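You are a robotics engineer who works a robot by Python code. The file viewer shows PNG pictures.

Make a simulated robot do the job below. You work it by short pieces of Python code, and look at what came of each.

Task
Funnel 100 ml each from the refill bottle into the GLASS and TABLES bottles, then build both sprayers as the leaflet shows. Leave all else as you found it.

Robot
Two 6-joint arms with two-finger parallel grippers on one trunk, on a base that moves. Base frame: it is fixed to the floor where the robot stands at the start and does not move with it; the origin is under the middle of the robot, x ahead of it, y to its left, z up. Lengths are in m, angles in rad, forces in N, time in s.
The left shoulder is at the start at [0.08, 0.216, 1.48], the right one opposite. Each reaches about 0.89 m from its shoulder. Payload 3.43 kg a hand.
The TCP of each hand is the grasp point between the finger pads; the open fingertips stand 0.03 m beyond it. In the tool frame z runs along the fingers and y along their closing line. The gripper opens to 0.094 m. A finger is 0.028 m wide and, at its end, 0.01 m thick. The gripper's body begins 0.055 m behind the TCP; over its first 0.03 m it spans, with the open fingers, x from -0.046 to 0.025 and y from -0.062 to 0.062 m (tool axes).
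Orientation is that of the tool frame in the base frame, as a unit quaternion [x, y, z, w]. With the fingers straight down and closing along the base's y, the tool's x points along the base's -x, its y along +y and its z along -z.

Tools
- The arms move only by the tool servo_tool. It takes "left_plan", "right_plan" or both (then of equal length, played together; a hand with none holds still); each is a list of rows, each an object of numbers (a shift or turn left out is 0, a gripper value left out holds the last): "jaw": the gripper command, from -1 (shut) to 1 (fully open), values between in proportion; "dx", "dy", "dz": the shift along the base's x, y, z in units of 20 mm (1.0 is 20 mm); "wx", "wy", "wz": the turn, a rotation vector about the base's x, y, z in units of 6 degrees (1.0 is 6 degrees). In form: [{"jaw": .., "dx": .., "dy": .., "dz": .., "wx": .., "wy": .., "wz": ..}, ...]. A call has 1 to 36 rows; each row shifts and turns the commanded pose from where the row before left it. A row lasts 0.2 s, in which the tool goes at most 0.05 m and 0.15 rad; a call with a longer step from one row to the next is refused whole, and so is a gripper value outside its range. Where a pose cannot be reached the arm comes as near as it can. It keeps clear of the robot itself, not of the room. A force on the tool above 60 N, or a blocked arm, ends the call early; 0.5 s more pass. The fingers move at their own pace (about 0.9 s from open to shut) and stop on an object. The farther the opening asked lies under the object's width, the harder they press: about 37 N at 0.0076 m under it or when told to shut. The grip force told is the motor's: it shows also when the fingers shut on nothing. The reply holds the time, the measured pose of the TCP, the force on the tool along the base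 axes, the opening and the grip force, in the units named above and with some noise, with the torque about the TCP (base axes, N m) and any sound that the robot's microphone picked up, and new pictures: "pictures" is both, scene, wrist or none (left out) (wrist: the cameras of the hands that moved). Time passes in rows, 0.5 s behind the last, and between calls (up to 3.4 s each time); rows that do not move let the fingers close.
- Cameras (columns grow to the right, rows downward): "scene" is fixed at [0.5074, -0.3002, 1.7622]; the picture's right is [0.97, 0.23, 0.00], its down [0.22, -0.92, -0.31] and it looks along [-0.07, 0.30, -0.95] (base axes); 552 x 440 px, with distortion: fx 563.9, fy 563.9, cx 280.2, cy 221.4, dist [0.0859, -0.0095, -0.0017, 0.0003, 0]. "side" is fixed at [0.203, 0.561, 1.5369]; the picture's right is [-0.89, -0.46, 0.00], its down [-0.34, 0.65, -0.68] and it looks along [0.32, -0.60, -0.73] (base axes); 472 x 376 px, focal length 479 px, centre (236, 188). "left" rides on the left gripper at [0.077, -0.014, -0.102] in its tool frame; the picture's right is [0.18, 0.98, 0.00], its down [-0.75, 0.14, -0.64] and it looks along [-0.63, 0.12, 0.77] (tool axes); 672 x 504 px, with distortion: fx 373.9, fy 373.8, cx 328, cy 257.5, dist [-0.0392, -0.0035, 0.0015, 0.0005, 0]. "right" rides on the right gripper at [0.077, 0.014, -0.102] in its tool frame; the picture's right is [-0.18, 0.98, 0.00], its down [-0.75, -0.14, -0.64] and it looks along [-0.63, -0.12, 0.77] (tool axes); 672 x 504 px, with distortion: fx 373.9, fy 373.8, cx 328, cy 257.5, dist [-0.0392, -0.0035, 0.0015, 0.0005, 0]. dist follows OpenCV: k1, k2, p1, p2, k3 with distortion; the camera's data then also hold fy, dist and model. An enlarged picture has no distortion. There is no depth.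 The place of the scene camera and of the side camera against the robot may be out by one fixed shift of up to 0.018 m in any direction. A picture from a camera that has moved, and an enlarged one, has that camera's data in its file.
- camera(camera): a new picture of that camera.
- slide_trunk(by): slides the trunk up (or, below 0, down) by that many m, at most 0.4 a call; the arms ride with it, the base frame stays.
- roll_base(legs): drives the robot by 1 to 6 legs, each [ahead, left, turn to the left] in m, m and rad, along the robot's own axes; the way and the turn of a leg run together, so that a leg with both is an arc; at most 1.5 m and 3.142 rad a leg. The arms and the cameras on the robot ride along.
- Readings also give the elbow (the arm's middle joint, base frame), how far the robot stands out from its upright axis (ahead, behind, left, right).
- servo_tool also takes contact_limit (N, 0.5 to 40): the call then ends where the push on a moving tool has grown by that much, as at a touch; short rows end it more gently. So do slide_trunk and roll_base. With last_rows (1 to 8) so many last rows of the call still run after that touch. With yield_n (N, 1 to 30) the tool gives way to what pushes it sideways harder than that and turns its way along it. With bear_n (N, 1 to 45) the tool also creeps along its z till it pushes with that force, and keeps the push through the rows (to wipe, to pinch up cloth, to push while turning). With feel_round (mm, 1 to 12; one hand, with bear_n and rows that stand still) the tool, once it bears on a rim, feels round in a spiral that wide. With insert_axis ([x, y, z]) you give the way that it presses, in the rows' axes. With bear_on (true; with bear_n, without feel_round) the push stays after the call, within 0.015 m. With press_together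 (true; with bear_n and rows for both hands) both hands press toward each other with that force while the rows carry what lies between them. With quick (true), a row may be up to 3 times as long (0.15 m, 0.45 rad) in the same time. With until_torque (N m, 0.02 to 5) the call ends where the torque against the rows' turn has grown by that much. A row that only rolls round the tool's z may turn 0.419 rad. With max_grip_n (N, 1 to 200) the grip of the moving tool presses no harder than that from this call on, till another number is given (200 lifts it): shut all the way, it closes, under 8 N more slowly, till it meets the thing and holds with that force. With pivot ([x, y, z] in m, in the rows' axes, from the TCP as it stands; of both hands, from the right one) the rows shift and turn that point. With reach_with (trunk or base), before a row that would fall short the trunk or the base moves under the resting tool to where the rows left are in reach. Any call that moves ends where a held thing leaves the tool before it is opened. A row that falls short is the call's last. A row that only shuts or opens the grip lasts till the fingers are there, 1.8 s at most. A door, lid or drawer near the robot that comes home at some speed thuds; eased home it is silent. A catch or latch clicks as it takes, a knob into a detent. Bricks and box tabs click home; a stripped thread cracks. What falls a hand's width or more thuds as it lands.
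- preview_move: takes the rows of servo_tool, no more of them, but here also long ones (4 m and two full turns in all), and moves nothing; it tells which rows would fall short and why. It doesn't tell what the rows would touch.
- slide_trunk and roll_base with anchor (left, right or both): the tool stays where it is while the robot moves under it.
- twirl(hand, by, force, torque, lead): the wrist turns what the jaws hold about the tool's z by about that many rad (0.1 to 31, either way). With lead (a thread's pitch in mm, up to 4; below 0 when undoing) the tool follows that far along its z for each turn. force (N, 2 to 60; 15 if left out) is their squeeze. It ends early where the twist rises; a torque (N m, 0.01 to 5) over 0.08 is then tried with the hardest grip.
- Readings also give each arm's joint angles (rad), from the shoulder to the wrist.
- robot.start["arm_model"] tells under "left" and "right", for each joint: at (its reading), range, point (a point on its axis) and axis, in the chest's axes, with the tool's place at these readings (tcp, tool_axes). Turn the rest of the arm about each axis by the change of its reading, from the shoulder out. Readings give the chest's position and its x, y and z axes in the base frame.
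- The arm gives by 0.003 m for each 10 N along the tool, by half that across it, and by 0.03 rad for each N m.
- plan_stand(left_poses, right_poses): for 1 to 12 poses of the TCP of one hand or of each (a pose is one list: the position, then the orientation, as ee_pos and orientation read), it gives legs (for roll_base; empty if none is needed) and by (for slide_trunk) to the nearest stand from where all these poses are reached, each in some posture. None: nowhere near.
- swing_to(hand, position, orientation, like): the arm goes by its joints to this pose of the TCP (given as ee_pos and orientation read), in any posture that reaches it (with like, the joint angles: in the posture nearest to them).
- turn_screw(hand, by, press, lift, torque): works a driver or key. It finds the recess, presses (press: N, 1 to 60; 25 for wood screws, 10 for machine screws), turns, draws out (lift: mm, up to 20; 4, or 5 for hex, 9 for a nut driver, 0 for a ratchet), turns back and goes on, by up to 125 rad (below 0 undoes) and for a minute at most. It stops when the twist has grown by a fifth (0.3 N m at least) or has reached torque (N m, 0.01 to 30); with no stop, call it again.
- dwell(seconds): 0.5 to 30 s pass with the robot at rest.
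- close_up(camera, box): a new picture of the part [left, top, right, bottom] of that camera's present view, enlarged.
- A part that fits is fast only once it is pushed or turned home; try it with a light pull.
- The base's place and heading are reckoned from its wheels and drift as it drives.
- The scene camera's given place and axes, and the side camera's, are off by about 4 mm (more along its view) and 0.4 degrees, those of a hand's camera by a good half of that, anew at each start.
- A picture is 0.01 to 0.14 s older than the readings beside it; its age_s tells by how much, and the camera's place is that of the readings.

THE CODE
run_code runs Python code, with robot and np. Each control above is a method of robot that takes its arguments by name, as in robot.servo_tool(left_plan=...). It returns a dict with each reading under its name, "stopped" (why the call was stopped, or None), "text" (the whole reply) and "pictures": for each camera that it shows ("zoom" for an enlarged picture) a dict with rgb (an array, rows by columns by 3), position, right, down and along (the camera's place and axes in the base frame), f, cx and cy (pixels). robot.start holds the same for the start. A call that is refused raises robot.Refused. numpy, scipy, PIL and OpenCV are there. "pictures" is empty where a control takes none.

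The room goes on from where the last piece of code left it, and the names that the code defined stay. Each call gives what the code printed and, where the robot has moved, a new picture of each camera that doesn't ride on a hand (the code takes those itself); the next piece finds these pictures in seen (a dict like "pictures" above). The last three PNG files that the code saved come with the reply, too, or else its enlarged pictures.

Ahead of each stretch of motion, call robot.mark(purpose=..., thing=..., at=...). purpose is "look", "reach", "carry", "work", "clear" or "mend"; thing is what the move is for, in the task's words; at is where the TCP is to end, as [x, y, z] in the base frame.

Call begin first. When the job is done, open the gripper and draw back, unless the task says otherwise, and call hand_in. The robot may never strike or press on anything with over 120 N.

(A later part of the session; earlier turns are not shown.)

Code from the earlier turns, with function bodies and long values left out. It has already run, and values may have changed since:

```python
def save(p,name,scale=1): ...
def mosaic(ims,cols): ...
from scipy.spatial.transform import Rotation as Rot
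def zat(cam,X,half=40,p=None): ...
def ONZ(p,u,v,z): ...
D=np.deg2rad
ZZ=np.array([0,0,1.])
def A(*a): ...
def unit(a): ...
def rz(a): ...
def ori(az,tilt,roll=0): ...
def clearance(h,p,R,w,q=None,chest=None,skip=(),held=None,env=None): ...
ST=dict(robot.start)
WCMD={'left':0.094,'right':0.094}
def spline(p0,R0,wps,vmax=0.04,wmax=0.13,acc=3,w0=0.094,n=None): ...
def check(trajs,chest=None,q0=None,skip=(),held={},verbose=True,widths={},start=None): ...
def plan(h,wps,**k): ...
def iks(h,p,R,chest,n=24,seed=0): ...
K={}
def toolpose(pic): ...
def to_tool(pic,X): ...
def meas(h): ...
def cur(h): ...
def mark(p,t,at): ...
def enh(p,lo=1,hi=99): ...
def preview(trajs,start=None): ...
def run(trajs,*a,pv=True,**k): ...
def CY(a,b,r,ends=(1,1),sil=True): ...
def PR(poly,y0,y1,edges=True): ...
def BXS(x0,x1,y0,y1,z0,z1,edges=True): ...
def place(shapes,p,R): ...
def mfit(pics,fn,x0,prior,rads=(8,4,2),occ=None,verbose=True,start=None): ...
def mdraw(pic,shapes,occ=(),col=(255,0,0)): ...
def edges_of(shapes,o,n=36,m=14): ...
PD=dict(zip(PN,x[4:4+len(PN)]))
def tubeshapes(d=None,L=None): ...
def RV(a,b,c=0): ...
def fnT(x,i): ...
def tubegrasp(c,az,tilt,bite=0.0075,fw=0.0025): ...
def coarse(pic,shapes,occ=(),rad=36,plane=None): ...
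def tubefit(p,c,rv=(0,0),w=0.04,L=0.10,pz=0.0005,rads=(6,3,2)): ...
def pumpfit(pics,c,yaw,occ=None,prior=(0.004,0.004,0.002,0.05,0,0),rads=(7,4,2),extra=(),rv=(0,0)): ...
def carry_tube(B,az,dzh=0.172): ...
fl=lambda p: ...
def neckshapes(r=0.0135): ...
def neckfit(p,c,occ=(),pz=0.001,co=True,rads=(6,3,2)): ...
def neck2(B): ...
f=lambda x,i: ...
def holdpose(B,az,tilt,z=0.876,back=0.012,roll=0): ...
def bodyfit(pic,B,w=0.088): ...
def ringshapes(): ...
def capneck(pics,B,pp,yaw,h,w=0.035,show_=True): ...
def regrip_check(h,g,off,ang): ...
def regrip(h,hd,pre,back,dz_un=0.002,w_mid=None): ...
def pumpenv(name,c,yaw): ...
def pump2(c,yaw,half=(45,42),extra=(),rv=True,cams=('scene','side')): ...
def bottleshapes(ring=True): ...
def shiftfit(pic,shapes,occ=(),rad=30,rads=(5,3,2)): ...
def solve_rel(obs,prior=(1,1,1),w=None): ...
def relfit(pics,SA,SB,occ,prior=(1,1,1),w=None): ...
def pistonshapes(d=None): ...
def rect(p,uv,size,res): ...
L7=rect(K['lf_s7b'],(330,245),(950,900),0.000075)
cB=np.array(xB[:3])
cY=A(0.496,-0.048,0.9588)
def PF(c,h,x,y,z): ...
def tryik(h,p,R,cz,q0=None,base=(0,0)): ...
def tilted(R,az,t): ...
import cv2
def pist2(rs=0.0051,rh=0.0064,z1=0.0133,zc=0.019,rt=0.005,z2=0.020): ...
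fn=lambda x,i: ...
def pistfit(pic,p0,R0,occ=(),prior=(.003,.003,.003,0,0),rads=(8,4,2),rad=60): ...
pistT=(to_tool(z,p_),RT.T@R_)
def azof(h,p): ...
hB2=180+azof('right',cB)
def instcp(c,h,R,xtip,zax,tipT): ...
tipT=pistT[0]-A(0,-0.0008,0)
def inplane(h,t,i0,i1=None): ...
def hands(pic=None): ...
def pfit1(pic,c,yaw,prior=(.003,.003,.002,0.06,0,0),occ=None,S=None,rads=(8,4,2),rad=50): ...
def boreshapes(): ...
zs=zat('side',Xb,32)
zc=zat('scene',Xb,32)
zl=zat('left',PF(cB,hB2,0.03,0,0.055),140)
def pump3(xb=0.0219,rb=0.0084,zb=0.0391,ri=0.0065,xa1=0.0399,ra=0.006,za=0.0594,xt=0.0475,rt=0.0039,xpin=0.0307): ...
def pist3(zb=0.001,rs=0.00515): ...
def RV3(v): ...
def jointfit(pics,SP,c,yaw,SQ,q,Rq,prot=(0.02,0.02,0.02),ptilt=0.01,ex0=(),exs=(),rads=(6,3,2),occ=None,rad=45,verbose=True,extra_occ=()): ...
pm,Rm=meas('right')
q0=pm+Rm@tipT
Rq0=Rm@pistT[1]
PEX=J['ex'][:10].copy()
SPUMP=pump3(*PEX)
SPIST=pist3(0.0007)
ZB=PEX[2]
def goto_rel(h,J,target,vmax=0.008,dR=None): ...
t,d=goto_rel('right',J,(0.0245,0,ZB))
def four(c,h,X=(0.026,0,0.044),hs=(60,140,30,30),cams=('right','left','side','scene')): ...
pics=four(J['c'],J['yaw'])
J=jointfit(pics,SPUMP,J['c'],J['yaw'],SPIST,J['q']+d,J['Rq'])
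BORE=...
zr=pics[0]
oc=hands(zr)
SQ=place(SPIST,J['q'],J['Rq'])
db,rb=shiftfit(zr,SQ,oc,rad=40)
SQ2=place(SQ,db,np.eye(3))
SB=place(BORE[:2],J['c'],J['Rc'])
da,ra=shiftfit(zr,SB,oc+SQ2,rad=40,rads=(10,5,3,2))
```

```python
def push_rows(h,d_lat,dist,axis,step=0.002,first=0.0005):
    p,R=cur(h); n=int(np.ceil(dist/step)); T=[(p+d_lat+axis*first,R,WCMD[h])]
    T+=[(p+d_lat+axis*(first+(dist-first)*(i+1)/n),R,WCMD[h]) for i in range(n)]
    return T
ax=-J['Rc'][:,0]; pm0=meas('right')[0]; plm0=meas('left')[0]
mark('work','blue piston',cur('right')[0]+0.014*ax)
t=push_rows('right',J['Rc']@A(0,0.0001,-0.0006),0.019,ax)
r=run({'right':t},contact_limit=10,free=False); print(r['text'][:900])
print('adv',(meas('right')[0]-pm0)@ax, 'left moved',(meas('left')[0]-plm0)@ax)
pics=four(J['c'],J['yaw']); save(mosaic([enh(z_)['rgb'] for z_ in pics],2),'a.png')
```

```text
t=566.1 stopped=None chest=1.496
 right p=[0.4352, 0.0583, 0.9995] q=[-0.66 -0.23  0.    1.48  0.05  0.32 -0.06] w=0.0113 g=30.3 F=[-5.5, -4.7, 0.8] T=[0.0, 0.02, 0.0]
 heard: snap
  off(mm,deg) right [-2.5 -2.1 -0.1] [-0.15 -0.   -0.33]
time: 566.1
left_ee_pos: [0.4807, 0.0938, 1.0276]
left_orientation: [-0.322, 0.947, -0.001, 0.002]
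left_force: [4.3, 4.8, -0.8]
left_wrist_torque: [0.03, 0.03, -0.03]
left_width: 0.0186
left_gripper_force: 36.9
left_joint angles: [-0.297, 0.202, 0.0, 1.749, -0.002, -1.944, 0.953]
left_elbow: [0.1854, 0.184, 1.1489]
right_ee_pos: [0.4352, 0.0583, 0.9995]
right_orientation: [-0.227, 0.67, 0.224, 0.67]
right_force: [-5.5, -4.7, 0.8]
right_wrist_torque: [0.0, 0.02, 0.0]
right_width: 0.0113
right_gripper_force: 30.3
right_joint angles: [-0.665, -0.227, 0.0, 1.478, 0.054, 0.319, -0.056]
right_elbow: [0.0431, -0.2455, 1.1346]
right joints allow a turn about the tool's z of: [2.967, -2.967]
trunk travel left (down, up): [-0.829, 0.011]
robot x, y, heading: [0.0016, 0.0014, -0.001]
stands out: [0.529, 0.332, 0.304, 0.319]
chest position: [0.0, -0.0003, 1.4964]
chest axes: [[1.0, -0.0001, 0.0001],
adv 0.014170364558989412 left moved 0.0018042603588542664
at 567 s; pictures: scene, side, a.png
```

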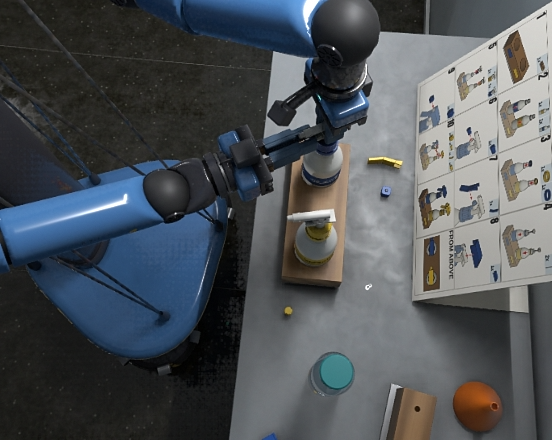

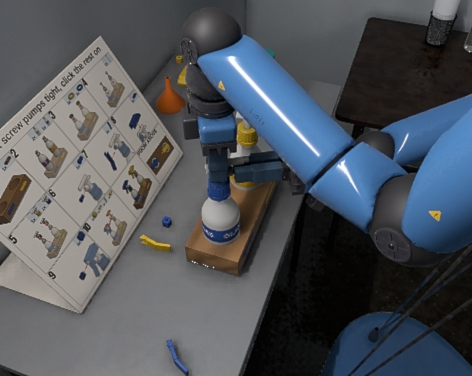

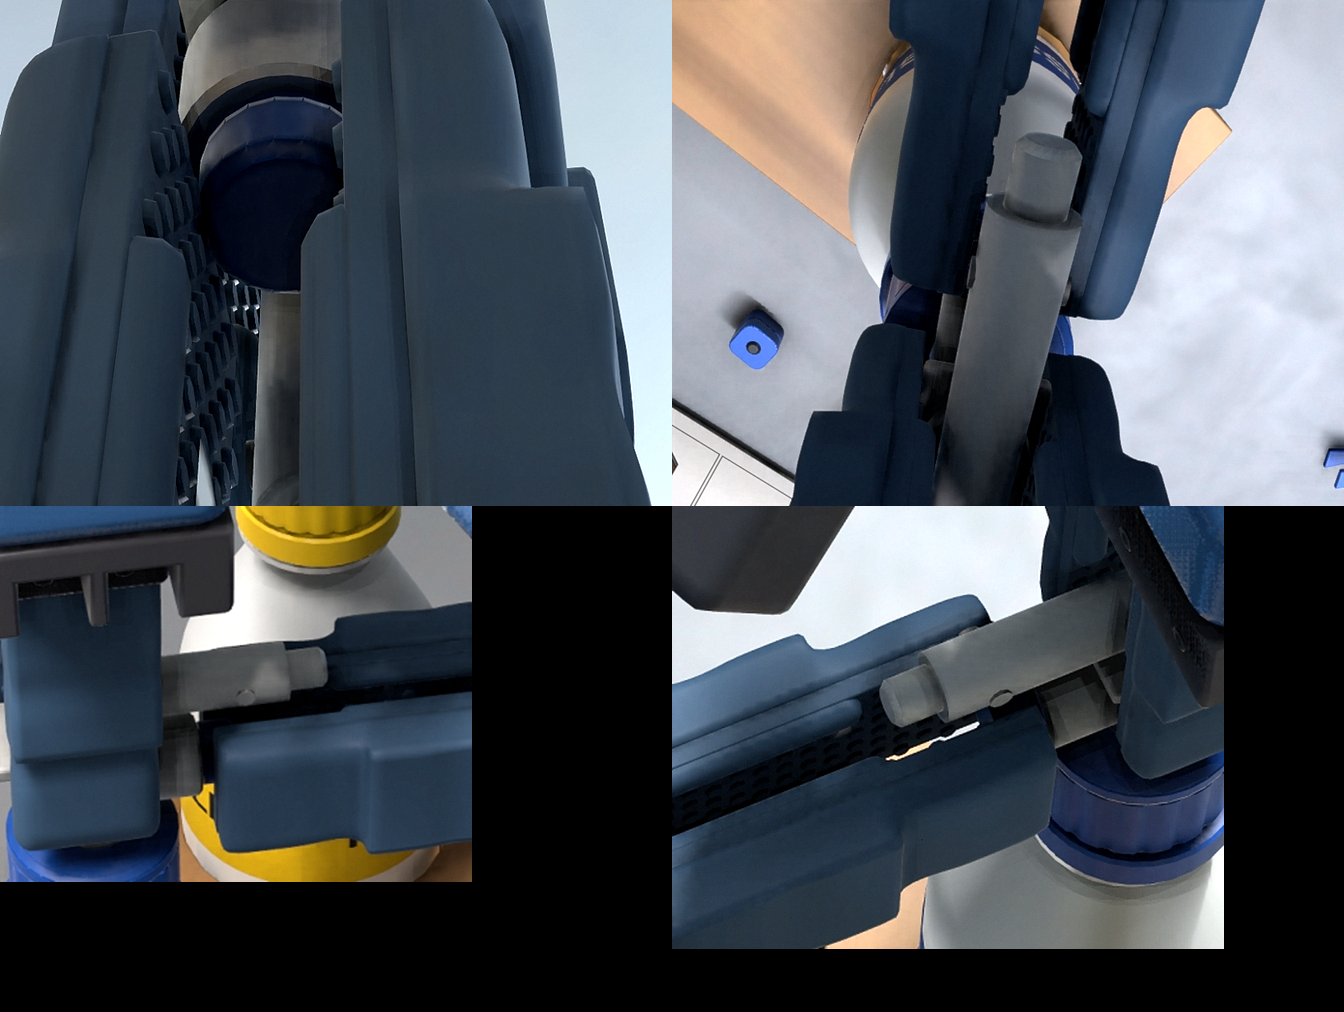

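```python
p,R=cur('right')
t=[(p-ax*s,R,0.0) for s in (0.003,0.006,0.0085,0.0085,0.0085)]
r=run({'right':t},free=False); print(ST['left_force'],'adv',(meas('right')[0]-pm0)@ax)
```

```text
t=571.9 stopped=None chest=1.496
 right p=[0.4321, 0.0543, 1.0001] q=[-0.67 -0.24  0.    1.49  0.06  0.32 -0.07] w=0.0113 g=30.5 F=[0.3, 0.2, -0.2] mean=[0.05, -0.77, -0.5] T=[0.01, 0.01, -0.02]
 heard: pop
  off(mm,deg) right [ 1.2 -1.   0.5] [-0.2  -0.1  -0.43]
[-0.5, 0.3, -0.2] adv 0.009281981657276003
at 572 s; pictures: scene, side
```

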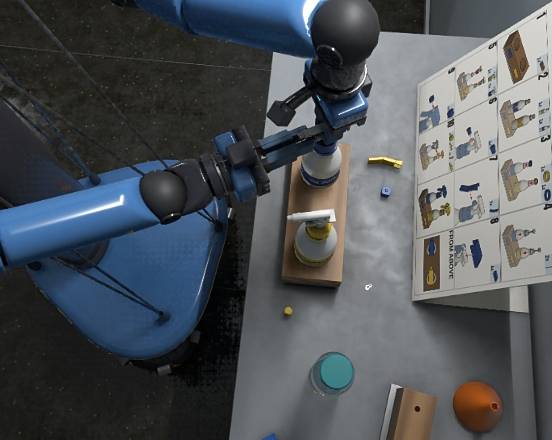

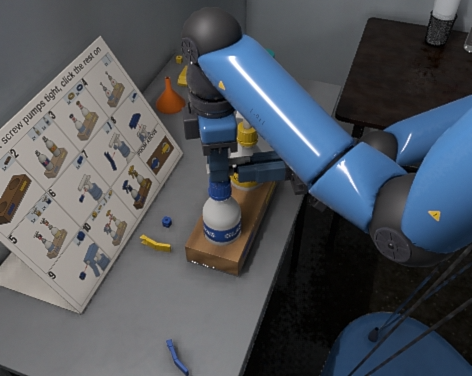

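```python
pics_seated=pics
ocs=[hands(p_) for p_ in pics_seated]
pics=four(J['c'],J['yaw'])
J2=jointfit([pics[0],pics[2],pics[3]],SPUMP,J['c'],J['yaw'],SPIST,J['q']+ax*0.0093,J['Rq'])
zr=pics_seated[0]
J1=jointfit([zr],SPUMP,J['c']+0.0018*ax,J['yaw'],SPIST,J['q']+ax*0.0142-ZZ*0.0008,J['Rq'],rad=25)
save(mosaic(J2['views']+J1['views'],2),'a.png')
print(to_tool(pics[0],J2['q']+J2['x'][12:15]))
```

```text
first rel [-1.8 -2.1 -4.4] [np.float64(0.86), np.float64(3.02), np.float64(3.34)] pic shifts [[0.4, -2.3, 1.4], [-0.5, 0.6, -0.8], [-0.5, -1.0, -0.5]]
mfit median px 0.48 n 336
pump [0.477  0.0888 0.9609] 217.46 up [-0.001  -0.0013  1.    ] | part in pump frame mm [16.35  0.44 36.01] extras []
first rel [ 0.2  0.5 -0.8] [np.float64(0.0)] pic shifts [[1.1, -1.4, -0.5]]
mfit median px 0.48 n 40
pump [0.4788 0.0897 0.96  ] 217.93 up [ 0.0054 -0.0071  1.    ] | part in pump frame mm [ 7.92  0.33 39.7 ] extras []
[ 0.0035 -0.002   0.0392]
at 576 s; pictures: a.png
```

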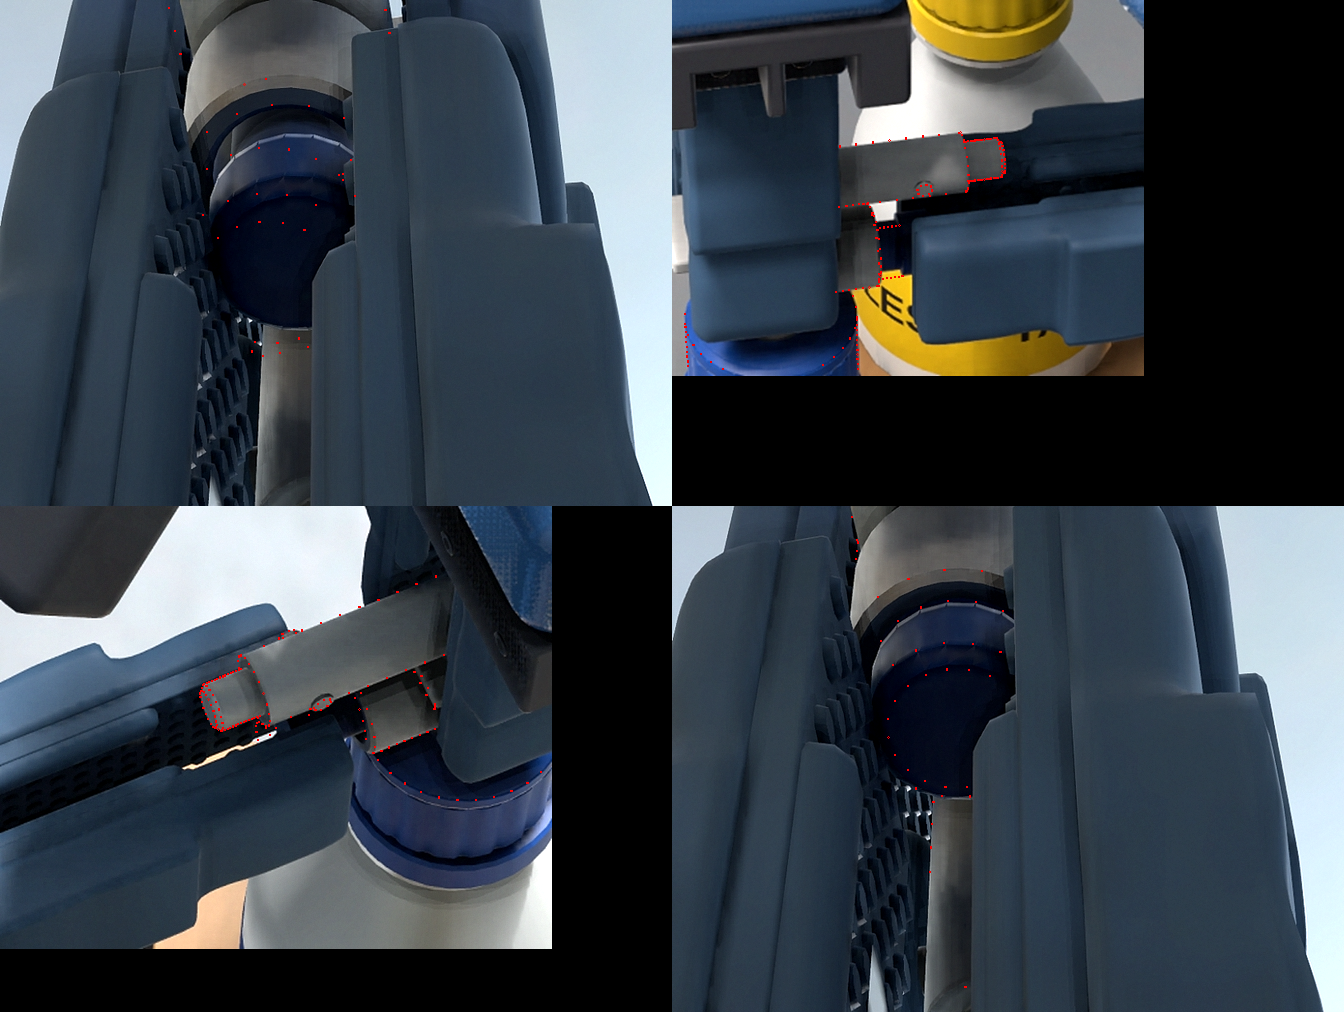

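```python
p,R=cur('right'); pstart=p-ax*(0.0105)
mark('mend','blue piston',pstart+0.014*ax)
t=[(p-ax*s,R,0.0) for s in (0.003,0.007,0.0105)]+[(pstart+ax*s,R,0.0) for s in (0.001,0.003,0.006,0.009,0.012,0.014,0.016,0.018,0.020,0.022,0.0235,0.0235,0.0235)]
r=run({'right':t},contact_limit=16,free=False); print(ST['left_force'],'adv',(meas('right')[0]-pm0)@ax,'left moved',(meas('left')[0]-plm0)@ax)
zs=zat('side',PF(J['c'],J['yaw'],0.024,0,0.042),14); zr=zat('right',PF(J['c'],J['yaw'],0.024,0,0.042),50)
g=lambda p_:(255*(p_['rgb']/255.)**0.5).astype(np.uint8)
save(mosaic([g(zs),g(zr),g(pics_seated[2]),L7['rgb'][280:500,520:800].repeat(2,0).repeat(2,1)],2),'a.png')
```

```text
t=580.2 stopped=stopped in row 15 (right hand): the force on the tool changed by as much as was asked; the commanded pose now lies on the row's line, as far along as the tool got chest=1.496
 right p=[0.4363, 0.0588, 0.999] q=[-0.66 -0.22  0.    1.48  0.05  0.32 -0.05] w=0.0113 g=30.5 F=[-0.5, -0.9, -0.2] T=[-0.02, -0.04, 0.0]
 heard: snap
 stopped in row 15 (right hand): the force on the tool changed by as much as was asked; the commanded pose now lies on the row's line, as far along as the tool got
  off(mm,deg) right [-4.9 -4.4 -0.6] [-0.18 -0.18 -0.4 ]
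[-0.2, -0.1, 1.4] adv 0.01534669513346135 left moved 0.0021021917320091237
at 581 s; pictures: scene, side, a.png
```

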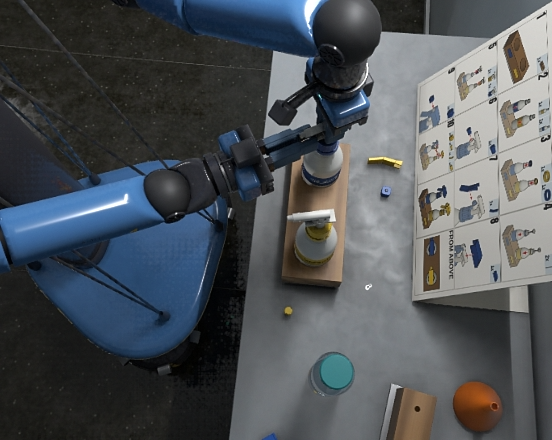

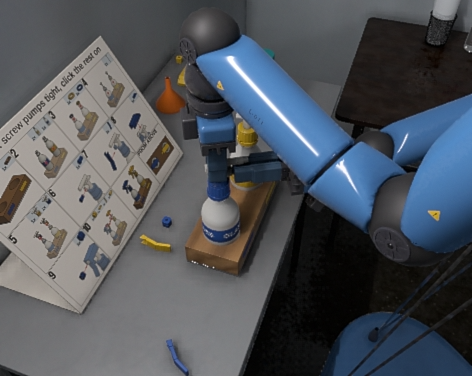

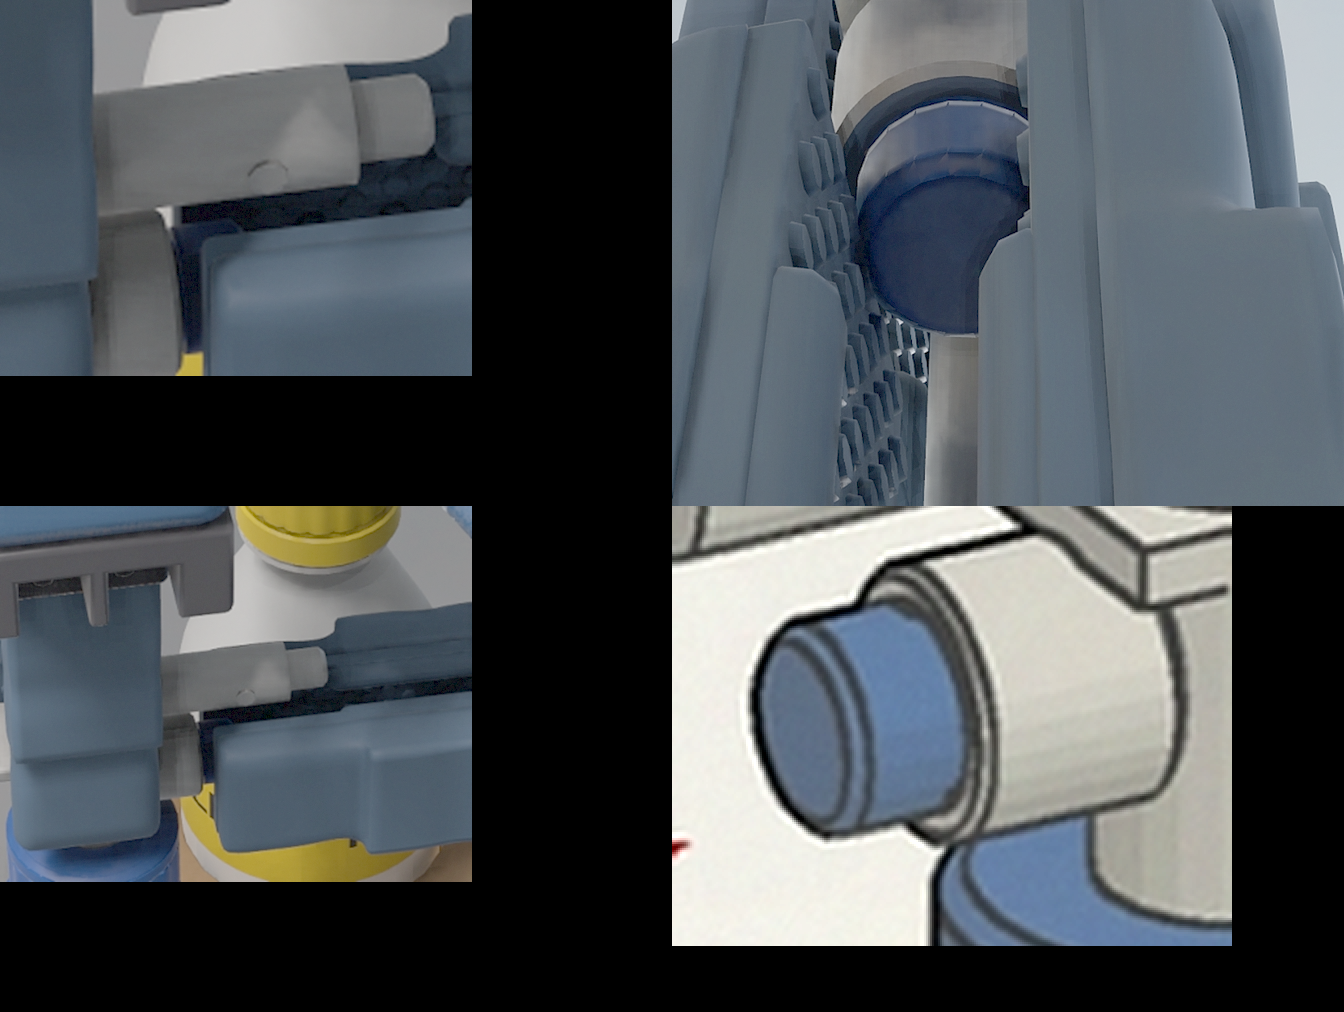

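```python
p,R=cur('right')
t=[(p-ax*s,R,0.0) for s in np.arange(1,9)*0.0005]
r=run({'right':t},contact_limit=2.8,free=False); print(ST['left_force'],'adv',(meas('right')[0]-pm0)@ax,'left moved',(meas('left')[0]-plm0)@ax)
```

```text
t=585.8 stopped=stopped in row 4 (right hand): the force on the tool changed by as much as was asked; the commanded pose now lies on the row's line, as far along as the tool got chest=1.496
 right p=[0.4362, 0.0587, 0.999] q=[-0.66 -0.22  0.    1.48  0.04  0.32 -0.05] w=0.0113 g=30.0 F=[0.3, 1.0, 1.4] T=[-0.01, -0.03, 0.11]
 stopped in row 4 (right hand): the force on the tool changed by as much as was asked; the commanded pose now lies on the row's line, as far along as the tool got
  off(mm,deg) right [ 3.3  1.9 -0.6] [-0.1  -0.15 -0.17]
[-0.5, -1.8, 0.1] adv 0.015206543830299853 left moved 0.0019617213076070475
at 586 s; pictures: scene, side
```

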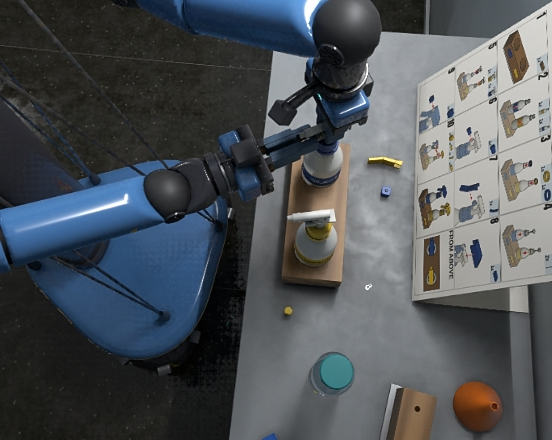

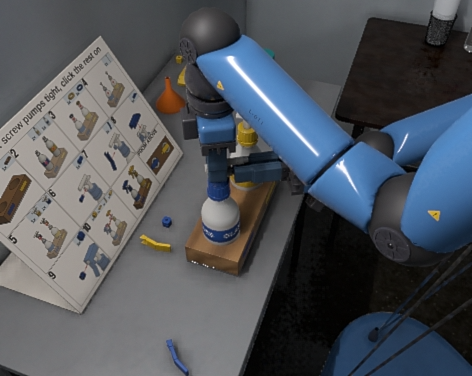

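```python
zy=K['l113_ytrig']; zb=K['l113_btrig']; TZ=0.7995
a=ONZ(zy,1135-672,41,TZ); b=ONZ(zy,1157-672,64,TZ)
for w in (0.015,0.016,0.017,0.018,0.019):
    print(w,np.round((ONZ(zy,1072-672,91,TZ+w)-a)*1000,1),np.round((ONZ(zy,1099-672,113,TZ+w)-b)*1000,1), np.round((ONZ(zb,528,259,TZ+w)-ONZ(zb,537,201,TZ))*1000,1))
w=0.0175
py=np.array([ONZ(zy,u-672,v,TZ+w) for u,v in [(863,351),(901,404),(939,355),(1033,279),(1099,113),(1072,91),(1011,244),(915,318)]])
pb=np.array([ONZ(zb,u,v,TZ+w) for u,v in [(144,245),(129,297),(207,294),(348,318),(532,283),(527,259),(353,288),(213,264)]])
print(np.round(py,4)); print(np.round(pb,4))
for P_ in (py,pb):
    zt=unit(P_[7]-P_[6]); xt=np.cross(zt,ZZ); 
    if (P_[5]-P_[6])@xt<0: xt=-xt
    print(np.round([((p-P_[0])@xt*1000,(p-P_[0])@zt*1000) for p in P_],1).tolist(),'y',np.cross(zt,xt))
```

```text
0.015 [ 2.9 -0.4 15. ] [ 2.2 -0.1 15. ] [ 1.   1.5 15. ]
0.016 [ 2.2 -0.3 16. ] [ 1.5 -0.  16. ] [ 0.7  1.  16. ]
0.017 [ 1.5 -0.2 17. ] [ 0.8  0.  17. ] [ 0.5  0.6 17. ]
0.018 [ 0.8 -0.2 18. ] [ 0.1  0.1 18. ] [ 0.2  0.1 18. ]
0.019 [ 0.1 -0.1 19. ] [-0.6  0.1 19. ] [-0.  -0.4 19. ]
[[0.6183 0.1458 0.817 ]
 [0.6193 0.1545 0.817 ]
 [0.6073 0.1534 0.817 ]
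 [0.5846 0.1548 0.817 ]
 [0.5583 0.146  0.817 ]
 [0.5596 0.1418 0.817 ]
 [0.5838 0.1497 0.817 ]
 [0.6063 0.1477 0.817 ]]
[[0.4558 0.2963 0.817 ]
 [0.4623 0.3032 0.817 ]
 [0.451  0.3088 0.817 ]
 [0.4335 0.3233 0.817 ]
 [0.4071 0.3309 0.817 ]
 [0.4062 0.3269 0.817 ]
 [0.4306 0.3189 0.817 ]
 [0.4478 0.3046 0.817 ]]
[[0.0, 0.0], [-8.7, 0.2], [-6.5, -11.7], [-5.9, -34.3], [5.2, -59.8], [9.2, -58.1], [-0.7, -34.7], [-0.7, -12.1]] y [ 0. -0. -1.]
[[0.0, 0.0], [-9.5, 0.6], [-6.6, -11.7], [-6.5, -34.4], [4.6, -59.6], [8.3, -57.7], [-1.2, -33.8], [-1.2, -11.5]] y [ 0. -0. -1.]
at 586 s; pictures: none, as the robot has not moved
```

```python
def rot2(P,a): c,s=np.cos(D(a)),np.sin(D(a)); P=np.array(P,float); return np.c_[P[:,0]*c-P[:,1]*s,P[:,1]*c+P[:,0]*s]
TV0=rot2(A([0,0],[-9.1,0.4],[-6.5,-11.7],[-6.2,-34.3],[4.9,-59.7],[8.8,-57.9],[-1,-34.3],[-1,-11.8])/1000,3.8); print(np.round(TV0*1000,1).tolist())
def trigshapes(Vx=None,hw=0.0092,tp=0.0024,hw2=None):
    Vx=TV if Vx is None else np.array(Vx).reshape(8,2); hw2=hw2 or hw
    return [PR(Vx[[0,1,2,7]],hw-tp,hw),PR(Vx[[0,1,2,7]],-hw,-hw+tp),PR(Vx[[7,2,3,6]],-hw2,hw2),PR(Vx[[6,3,4,5]],-hw2,hw2)]
def lying(x,y,az,hw=0.0092):
    zt=rz(az)@A(1,0,0); yt=-ZZ; return A(x,y,TZ+hw),np.c_[np.cross(yt,zt),yt,zt]
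def init_l(P_):
    d=P_[0]-P_[5]; az=np.rad2deg(np.arctan2(d[1],d[0])); v=TV0[0]-TV0[5]; return P_[0][0],P_[0][1],D(az-np.rad2deg(np.arctan2(-v[0],v[1]))*(-1))
for P_ in (py,pb):
    x_,y_,a_=init_l(P_); p_,R_=lying(x_,y_,np.rad2deg(a_)); print(np.round((p_+R_@A(TV0[5][0],0,TV0[5][1])-P_[5])*1000,1))
```

```text
[[0.0, 0.0], [-9.1, -0.2], [-5.7, -12.1], [-3.9, -34.6], [8.8, -59.2], [12.6, -57.2], [1.3, -34.3], [-0.2, -11.8]]
[  7.3 -24.2  -8.3]
[ -8.6 -23.7  -8.3]
at 586 s; pictures: none, as the robot has not moved
```

```python
def init_l(P_,Vx=TV0):
    best=min((np.linalg.norm((lambda p,R:p+R@A(Vx[5][0],0,Vx[5][1]))(*lying(P_[0][0],P_[0][1],a))[:2]-P_[5][:2]),a) for a in np.arange(-180,180,0.1))
    return P_[0][0],P_[0][1],D(best[1])
iy=init_l(py); ib=init_l(pb); print(iy,ib)
picsT=[zy,zb]
def fnT(x,i):
    p_,R_=lying(x[3*i],x[3*i+1],np.rad2deg(x[3*i+2]),x[22]); return place(trigshapes(x[6:22],x[22],x[23],x[24]),p_,R_)
x0=np.r_[iy,ib,TV0.ravel(),0.0092,0.0024,0.0092]
pri=np.r_[[.002,.002,.03]*2,[0.0005]*16,.0006,.0006,.0006]; pri[6:8]=0; pri[6+11]=0.0002; pri[6+10]=0.0001
xT=mfit(picsT,fnT,x0,pri,rads=(6,4,2)); TV=xT[6:22].reshape(8,2); print(np.round(TV*1000,1).tolist(),np.round(xT[22:]*1000,2),xT[:2],np.rad2deg(xT[2]),xT[3:5],np.rad2deg(xT[5]))
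save(mosaic([mdraw(enh(p_),fnT(xT,i))['rgb'] for i,p_ in enumerate(picsT)],2),'a.png',1.4)
```

```text
(np.float64(0.6183070762968859), np.float64(0.1458378764125326), np.float64(-0.1500983156716824)) (np.float64(0.4558016461198854), np.float64(0.2963007695153011), np.float64(-0.7696902001296342))
mfit median px 0.45 n 487
[[0.0, 0.0], [-9.0, 0.2], [-5.7, -12.4], [-4.1, -35.1], [8.6, -59.3], [12.6, -57.4], [1.3, -34.4], [-0.3, -12.1]] [9.23 2.51 9.55] [0.6178 0.1457] -8.73141301457274 [0.4561 0.2964] -43.15341389440067
at 586 s; pictures: a.png
```

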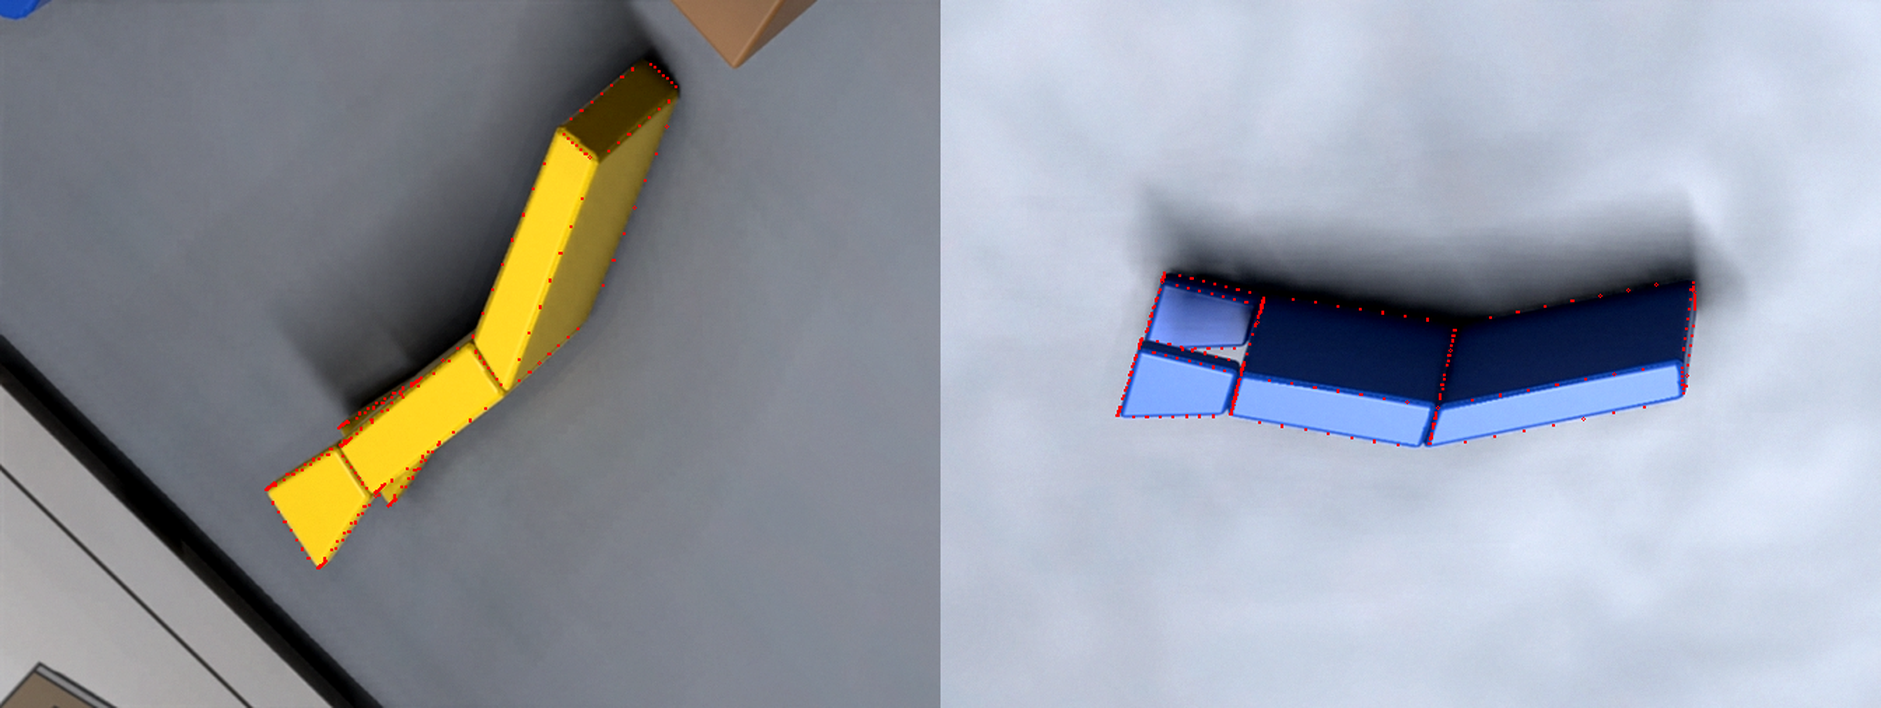

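```python
TV=np.array([[0,0],[-9.0,0],[-5.7,-12.3],[-4.1,-35.0],[8.6,-59.3],[12.6,-57.3],[1.3,-34.4],[-0.2,-12.1]])/1000
STRIG=trigshapes(TV,0.0092,0.0024,0.0093); TSEAT=A(0.036,0,0.064)
TRB=lying(xT[3],xT[4],np.rad2deg(xT[5])); TRY=lying(xT[0],xT[1],np.rad2deg(xT[2]))
k3=(TV[3]+TV[6])/2; e3=(TV[4]+TV[5])/2; bu=unit(k3-e3); bu3=A(bu[0],0,bu[1]); print('blade',np.linalg.norm(k3-e3),bu3,'faces',np.rad2deg(np.arctan2(*(TV[4]-TV[3])*A(1,-1))),np.rad2deg(np.arctan2(*(TV[5]-TV[6])*A(1,-1))))
gc=(k3+e3)/2-0.003*bu; GC=A(gc[0],0.0092-0.002-0.030,gc[1])
def trig_grasp(s):
    zt=A(0,1,0); xt=s*bu3; return GC,np.c_[xt,np.cross(zt,xt),zt]
def comp(a,b): return a[0]+a[1]@b[0],a[1]@b[1]
def inv(a): return -a[1].T@a[0],a[1].T
ch=A(0,0,1.496); cB2=J['c'].copy(); cB2[2]=0.9595
for s in (1,-1):
    for nm,T in (('blue pick',TRB),('yel pick',TRY),('blue ins',(PF(cB2,217.6,*TSEAT),rz(217.6))),('yel ins 220',(PF(cY,220,*TSEAT),rz(220))),('yel ins 235',(PF(cY,235,*TSEAT),rz(235)))):
        p_,R_=comp(T,trig_grasp(s)); sols=iks('left',p_,R_,ch)
        print(s,nm,np.round(p_,3),[np.round(q_,2).tolist() for q_ in sols][:4] if sols is not None else None)
        if len(sols): print('    ',clearance('left',p_,R_,0.012,np.array(sols[0]),ch,skip=('btrig','ytrig','table'))[:3])
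```

```text
blade 0.026475649189396655 [-0.4532  0.      0.8914] faces 27.593086966902007 26.264025332981625
1 blue pick [0.416 0.326 0.832] [[0.32, 0.04, 0.0, 1.34, -0.0, -1.37, 2.54]]
     [(0.1288, 'rack', 'body'), (0.132, 'leaflet', 'cam'), (0.1489, 'Gbody', 'body')]
1 yel pick [0.568 0.147 0.832] [[-0.14, 0.56, 0.0, 0.56, -0.0, -1.12, -2.68]]
     [(0.0215, 'bpump2', 'fore'), (0.0262, 'Gbody', 'motor'), (0.0266, 'leaflet', 'cam')]
1 blue ins [0.43  0.082 0.974] [[0.13, -0.24, 0.0, 1.4, 1.8, -1.09, 1.57], [0.13, -0.24, 0.0, 1.4, -1.34, 1.09, -1.57]]
     [(0.0022, 'bpump3', 'finger'), (0.003, 'bpump', 'finger'), (0.0069, 'Gneck', 'finger')]
1 yel ins 220 [ 0.449 -0.058  0.974] [[-0.45, -0.14, 0.0, 1.31, 2.29, -0.57, 1.23], [-0.45, -0.14, 0.0, 1.31, -0.85, 0.57, -1.91]]
     [(0.0021, 'ypump3', 'finger'), (0.0034, 'ypump', 'finger'), (0.0036, 'bpump2', 'cam')]
1 yel ins 235 [ 0.453 -0.069  0.974] [[-0.68, -0.14, 0.0, 1.3, 0.18, 0.41, -2.84]]
     [(0.0027, 'ypump3', 'finger'), (0.0034, 'ypump', 'finger'), (0.0062, 'Tneck', 'finger')]
-1 blue pick [0.416 0.326 0.832] [[0.32, 0.04, 0.0, 1.34, -0.0, -1.37, -0.6]]
     [(0.1288, 'rack', 'body'), (0.1489, 'Gbody', 'body'), (0.1559, 'Gsh', 'body')]
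-1 yel pick [0.568 0.147 0.832] [[-0.14, 0.56, 0.0, 0.56, -0.0, -1.12, 0.46]]
     [(-0.0115, 'Gneck', 'cam'), (-0.0115, 'Gsh', 'cam'), (-0.0077, 'bpump', 'cam')]
-1 blue ins [0.43  0.082 0.974] [[0.13, -0.24, 0.0, 1.4, 1.8, -1.09, -1.57], [0.13, -0.24, 0.0, 1.4, -1.34, 1.09, 1.57]]
     [(0.0022, 'bpump3', 'finger'), (0.003, 'bpump', 'finger'), (0.0069, 'Gneck', 'finger')]
-1 yel ins 220 [ 0.449 -0.058  0.974] [[-0.46, -0.14, 0.0, 1.31, 2.29, -0.57, -1.91], [-0.45, -0.14, 0.0, 1.31, -0.85, 0.57, 1.23]]
     [(0.0021, 'ypump3', 'finger'), (0.0034, 'ypump', 'finger'), (0.0063, 'Tneck', 'finger')]
-1 yel ins 235 [ 0.453 -0.069  0.974] [[-0.68, -0.14, 0.0, 1.3, 0.18, 0.41, 0.3]]
     [(0.0027, 'ypump3', 'finger'), (0.0034, 'ypump', 'finger'), (0.0062, 'Tneck', 'finger')]
at 586 s; pictures: none, as the robot has not moved
```

```python
gc=(k3+e3)/2-0.004*bu; GC=A(gc[0],0.0092-0.0025-0.030,gc[1])
Pg,Rg=comp(TRB,trig_grasp(1)); print(Pg,np.rad2deg(np.arctan2(Rg[1,0],Rg[0,0])))
pumpenv('bpump',cB2,217.6)
pR,RR=cur('right'); pL,RL=cur('left')
PholdB=PF(cB2,217.6,-0.004,0,0.068); RholdB=ori(37.6,0)
tL=[(pL,RL,0.0)]*1+[(pL,RL,0.04)]*2+spline(pL,RL,[(pL+A(-0.002,0.003,0.035),tilted(RL,-15,4),0.045),(pL+A(-0.012,0.05,0.058),tilted(rz(20)@RL,-5,11),0.04),(A(0.435,0.25,1.0),tilted(rz(85)@RL,10,4),0.03),(Pg+A(0,0,0.045),Rg,0.022),(Pg,Rg,0.02)],w0=0.04)
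W=[(pR-0.036*ax,RR,0.026),(A(0.398,0.029,1.04),ori(37.6,70),0.035),(A(0.435,0.057,1.092),ori(37.6,36),0.04),(PholdB+A(-0.004,-0.003,0.045),ori(37.6,8),0.04),(PholdB,RholdB,0.034)]
tRa=[(pR,RR,0.026)]*2+spline(pR,RR,W[:1],w0=0.026,vmax=0.015,acc=2)
tRb=spline(W[0][0],RR,W[1:],w0=0.026); tRb=inplane('right',tRb,1,len(tRb)-2)
tR=tRa+[tRa[-1]]*3+tRb
print(len(tL),len(tRa),len(tRb))
q,st=check({'left':tL,'right':tR},skip=('btrig',))
print(preview({'left':tL,'right':tR}))
```

```text
[0.4152 0.3259 0.832 ] -16.20123496317173
25 6 15
rows 25 {'left': {'err': 0.0, 'dq': 0.11, 'marg': 0.0, 'err_i': 24, 'dq_i': 22, 'j': (5, 5)}, 'right': {'err': 0.0, 'dq': 0.25, 'marg': 0.13, 'err_i': 24, 'dq_i': 13, 'j': (5, 21)}} armarm (0.0107, 'leftfinger', 'rightfinger', 1)
  near: [('l', 'bpump3', -0.0092, 'finger', 0), ('l', 'bpump2', -0.0053, 'finger', 0), ('l', 'table', 0.002, 'finger', 24), ('r', 'bpump3', 0.0021, 'finger', 0), ('r', 'bpump2', 0.0055, 'finger', 0), ('r', 'bpump', 0.0073, 'finger', 0), ('r', 'Gneck', 0.0122, 'finger', 0)]
  q: {'left': array([ 0.32,  0.03,  0.  ,  1.34, -0.  , -1.37,  2.54]), 'right': array([-0.66,  0.44,  0.  ,  1.39,  0.  , -1.84, -0.  ])}
every row is in reach
at 590 s; pictures: scene, side
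```

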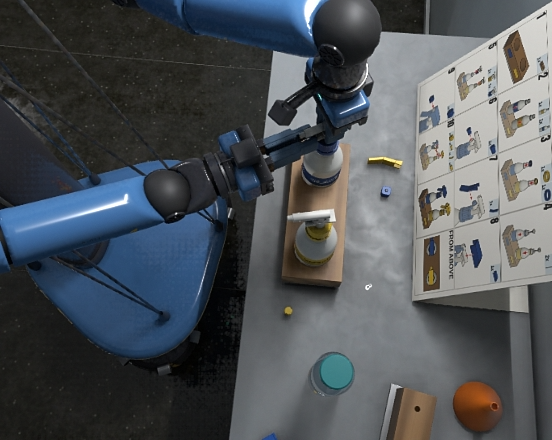

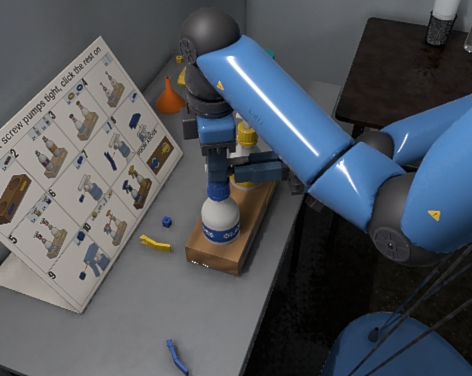

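```python
GC=A(gc[0],0.0092-0.0035-0.030,gc[1]); Pg,Rg=comp(TRB,trig_grasp(1))
tL=[(pL,RL,0.0),(pL,RL,0.04)]+spline(pL,RL,[(pL+A(-0.002,0.003,0.033),tilted(RL,-15,6),0.045),(pL+A(-0.012,0.05,0.06),tilted(rz(20)@RL,-5,13),0.04),(A(0.435,0.25,1.0),tilted(rz(85)@RL,10,4),0.03),(Pg+A(0,0,0.04),Rg,0.022),(Pg,Rg,0.02)],w0=0.04,acc=4)
tRa=[(pR,RR,0.026)]*2+spline(pR,RR,W[:1],w0=0.026,vmax=0.012,acc=2)
tRb=spline(W[0][0],RR,W[1:],w0=0.026,vmax=0.03,wmax=0.105); tRb=inplane('right',tRb,1,len(tRb)-2)
tR=tRa+tRb; print(len(tL),len(tR))
q,st=check({'left':tL[3:],'right':tR[3:]},skip=('btrig',))
```

```text
25 24
rows 22 {'left': {'err': 0.0, 'dq': 0.13, 'marg': 0.03, 'err_i': 21, 'dq_i': 0, 'j': (5, 2)}, 'right': {'err': 0.0, 'dq': 0.21, 'marg': 0.14, 'err_i': 21, 'dq_i': 8, 'j': (5, 18)}} armarm (0.0322, 'leftfinger', 'rightfinger', 0)
  near: [('l', 'table', 0.003, 'finger', 21), ('r', 'bpump2', 0.0055, 'finger', 0), ('r', 'bpump3', 0.007, 'finger', 20), ('l', 'bpump2', 0.0141, 'finger', 0), ('r', 'bpump', 0.015, 'finger', 20), ('r', 'Gneck', 0.0186, 'finger', 20), ('l', 'bpump3', 0.0192, 'finger', 0)]
  q: {'left': array([ 0.32,  0.03,  0.  ,  1.34, -0.  , -1.38,  2.54]), 'right': array([-0.66,  0.44,  0.  ,  1.39,  0.  , -1.84, -0.  ])}
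at 590 s; pictures: none, as the robot has not moved
```

```python
mark('reach','blue trigger',Pg)
r=run({'left':tL,'right':tR})
zl=zat('left',TRB[0]+TRB[1]@A(0,0,-0.03),130); zr=zat('right',PF(cB2,217.6,0.015,0,0.055),150); zs=zat('side',PF(cB2,217.6,0.02,0,0.042),30)
def partfit(pic,S,T,prior,occ=None,rads=(6,4,2),rad=45,pivot=(0,0,0)):
    "prior: 3 shifts (base axes), 3 turns (base axes)"
    occ=hands(pic) if occ is None else occ; p0,R0=T; pv=p0+R0@np.array(pivot)
    d,ray=shiftfit(pic,place(S,p0,R0),occ,rad=rad)
    if prior[2]==0: d=d-ray*d[2]/ray[2]
    def ps(x): Rx=RV3(x[3:6]); return pv+x[:3]+Rx@(p0-pv),Rx@R0
    x=mfit([pic],lambda x,i:place(S,*ps(x)),[0]*6,prior,rads=rads,occ=[occ],start=np.r_[d,0,0,0])
    return ps(x),mdraw(enh(pic),place(S,*ps(x)),occ)['rgb']
T_,v1=partfit(zl,STRIG,TRB,(.003,.003,0,0,0,0.03),pivot=(0,0,-0.03)); rel=comp(inv(toolpose(zl)),T_); want=inv(trig_grasp(1))
print('trigger in tool err mm',np.round((rel[0]+rel[1]@A(gc[0],0,gc[1])-(want[0]+want[1]@A(gc[0],0,gc[1])))*1000,2),np.round(np.rad2deg(Rot.from_matrix(rel[1]@want[1].T).as_rotvec()),2))
c1,h1,v2=pfit1(zr,cB2,217.6,S=SPUMP); print(c1,h1,'plate centre in tool',to_tool(zr,PF(c1,h1,-0.004,0,0.049)))
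save(mosaic([v1,v2['rgb'],enh(zs)['rgb']],2),'a.png')
```

```text
t=596.6 stopped=None chest=1.496
 left p=[0.4163, 0.326, 0.8324] q=[ 0.32  0.04  0.    1.34  0.   -1.37  2.54] w=0.0204 g=0.0 F=[0.0, -0.1, -0.1] T=[-0.01, -0.01, -0.03]
 right p=[0.4818, 0.0918, 1.0262] q=[-0.66  0.44  0.    1.39 -0.   -1.83 -0.  ] w=0.0341 g=0.1 F=[0.4, 0.7, 0.9] T=[0.01, 0.01, 0.02]
  off(mm,deg) left [ 1.1  0.1 -0.6] [-0.02 -0.11 -0.24]
  off(mm,deg) right [ 1.4 -0.3 -1.3] [-0.18 -0.18  0.32]
mfit median px 0.66 n 204
trigger in tool err mm [-3.59 -0.86 -2.15] [-0.27 -0.06  0.21]
mfit median px 0.50 n 233
[0.4786 0.0911 0.9611] 217.2155148787488 plate centre in tool [0.0004 0.0008 0.019 ]
at 597 s; pictures: scene, side, a.png
```

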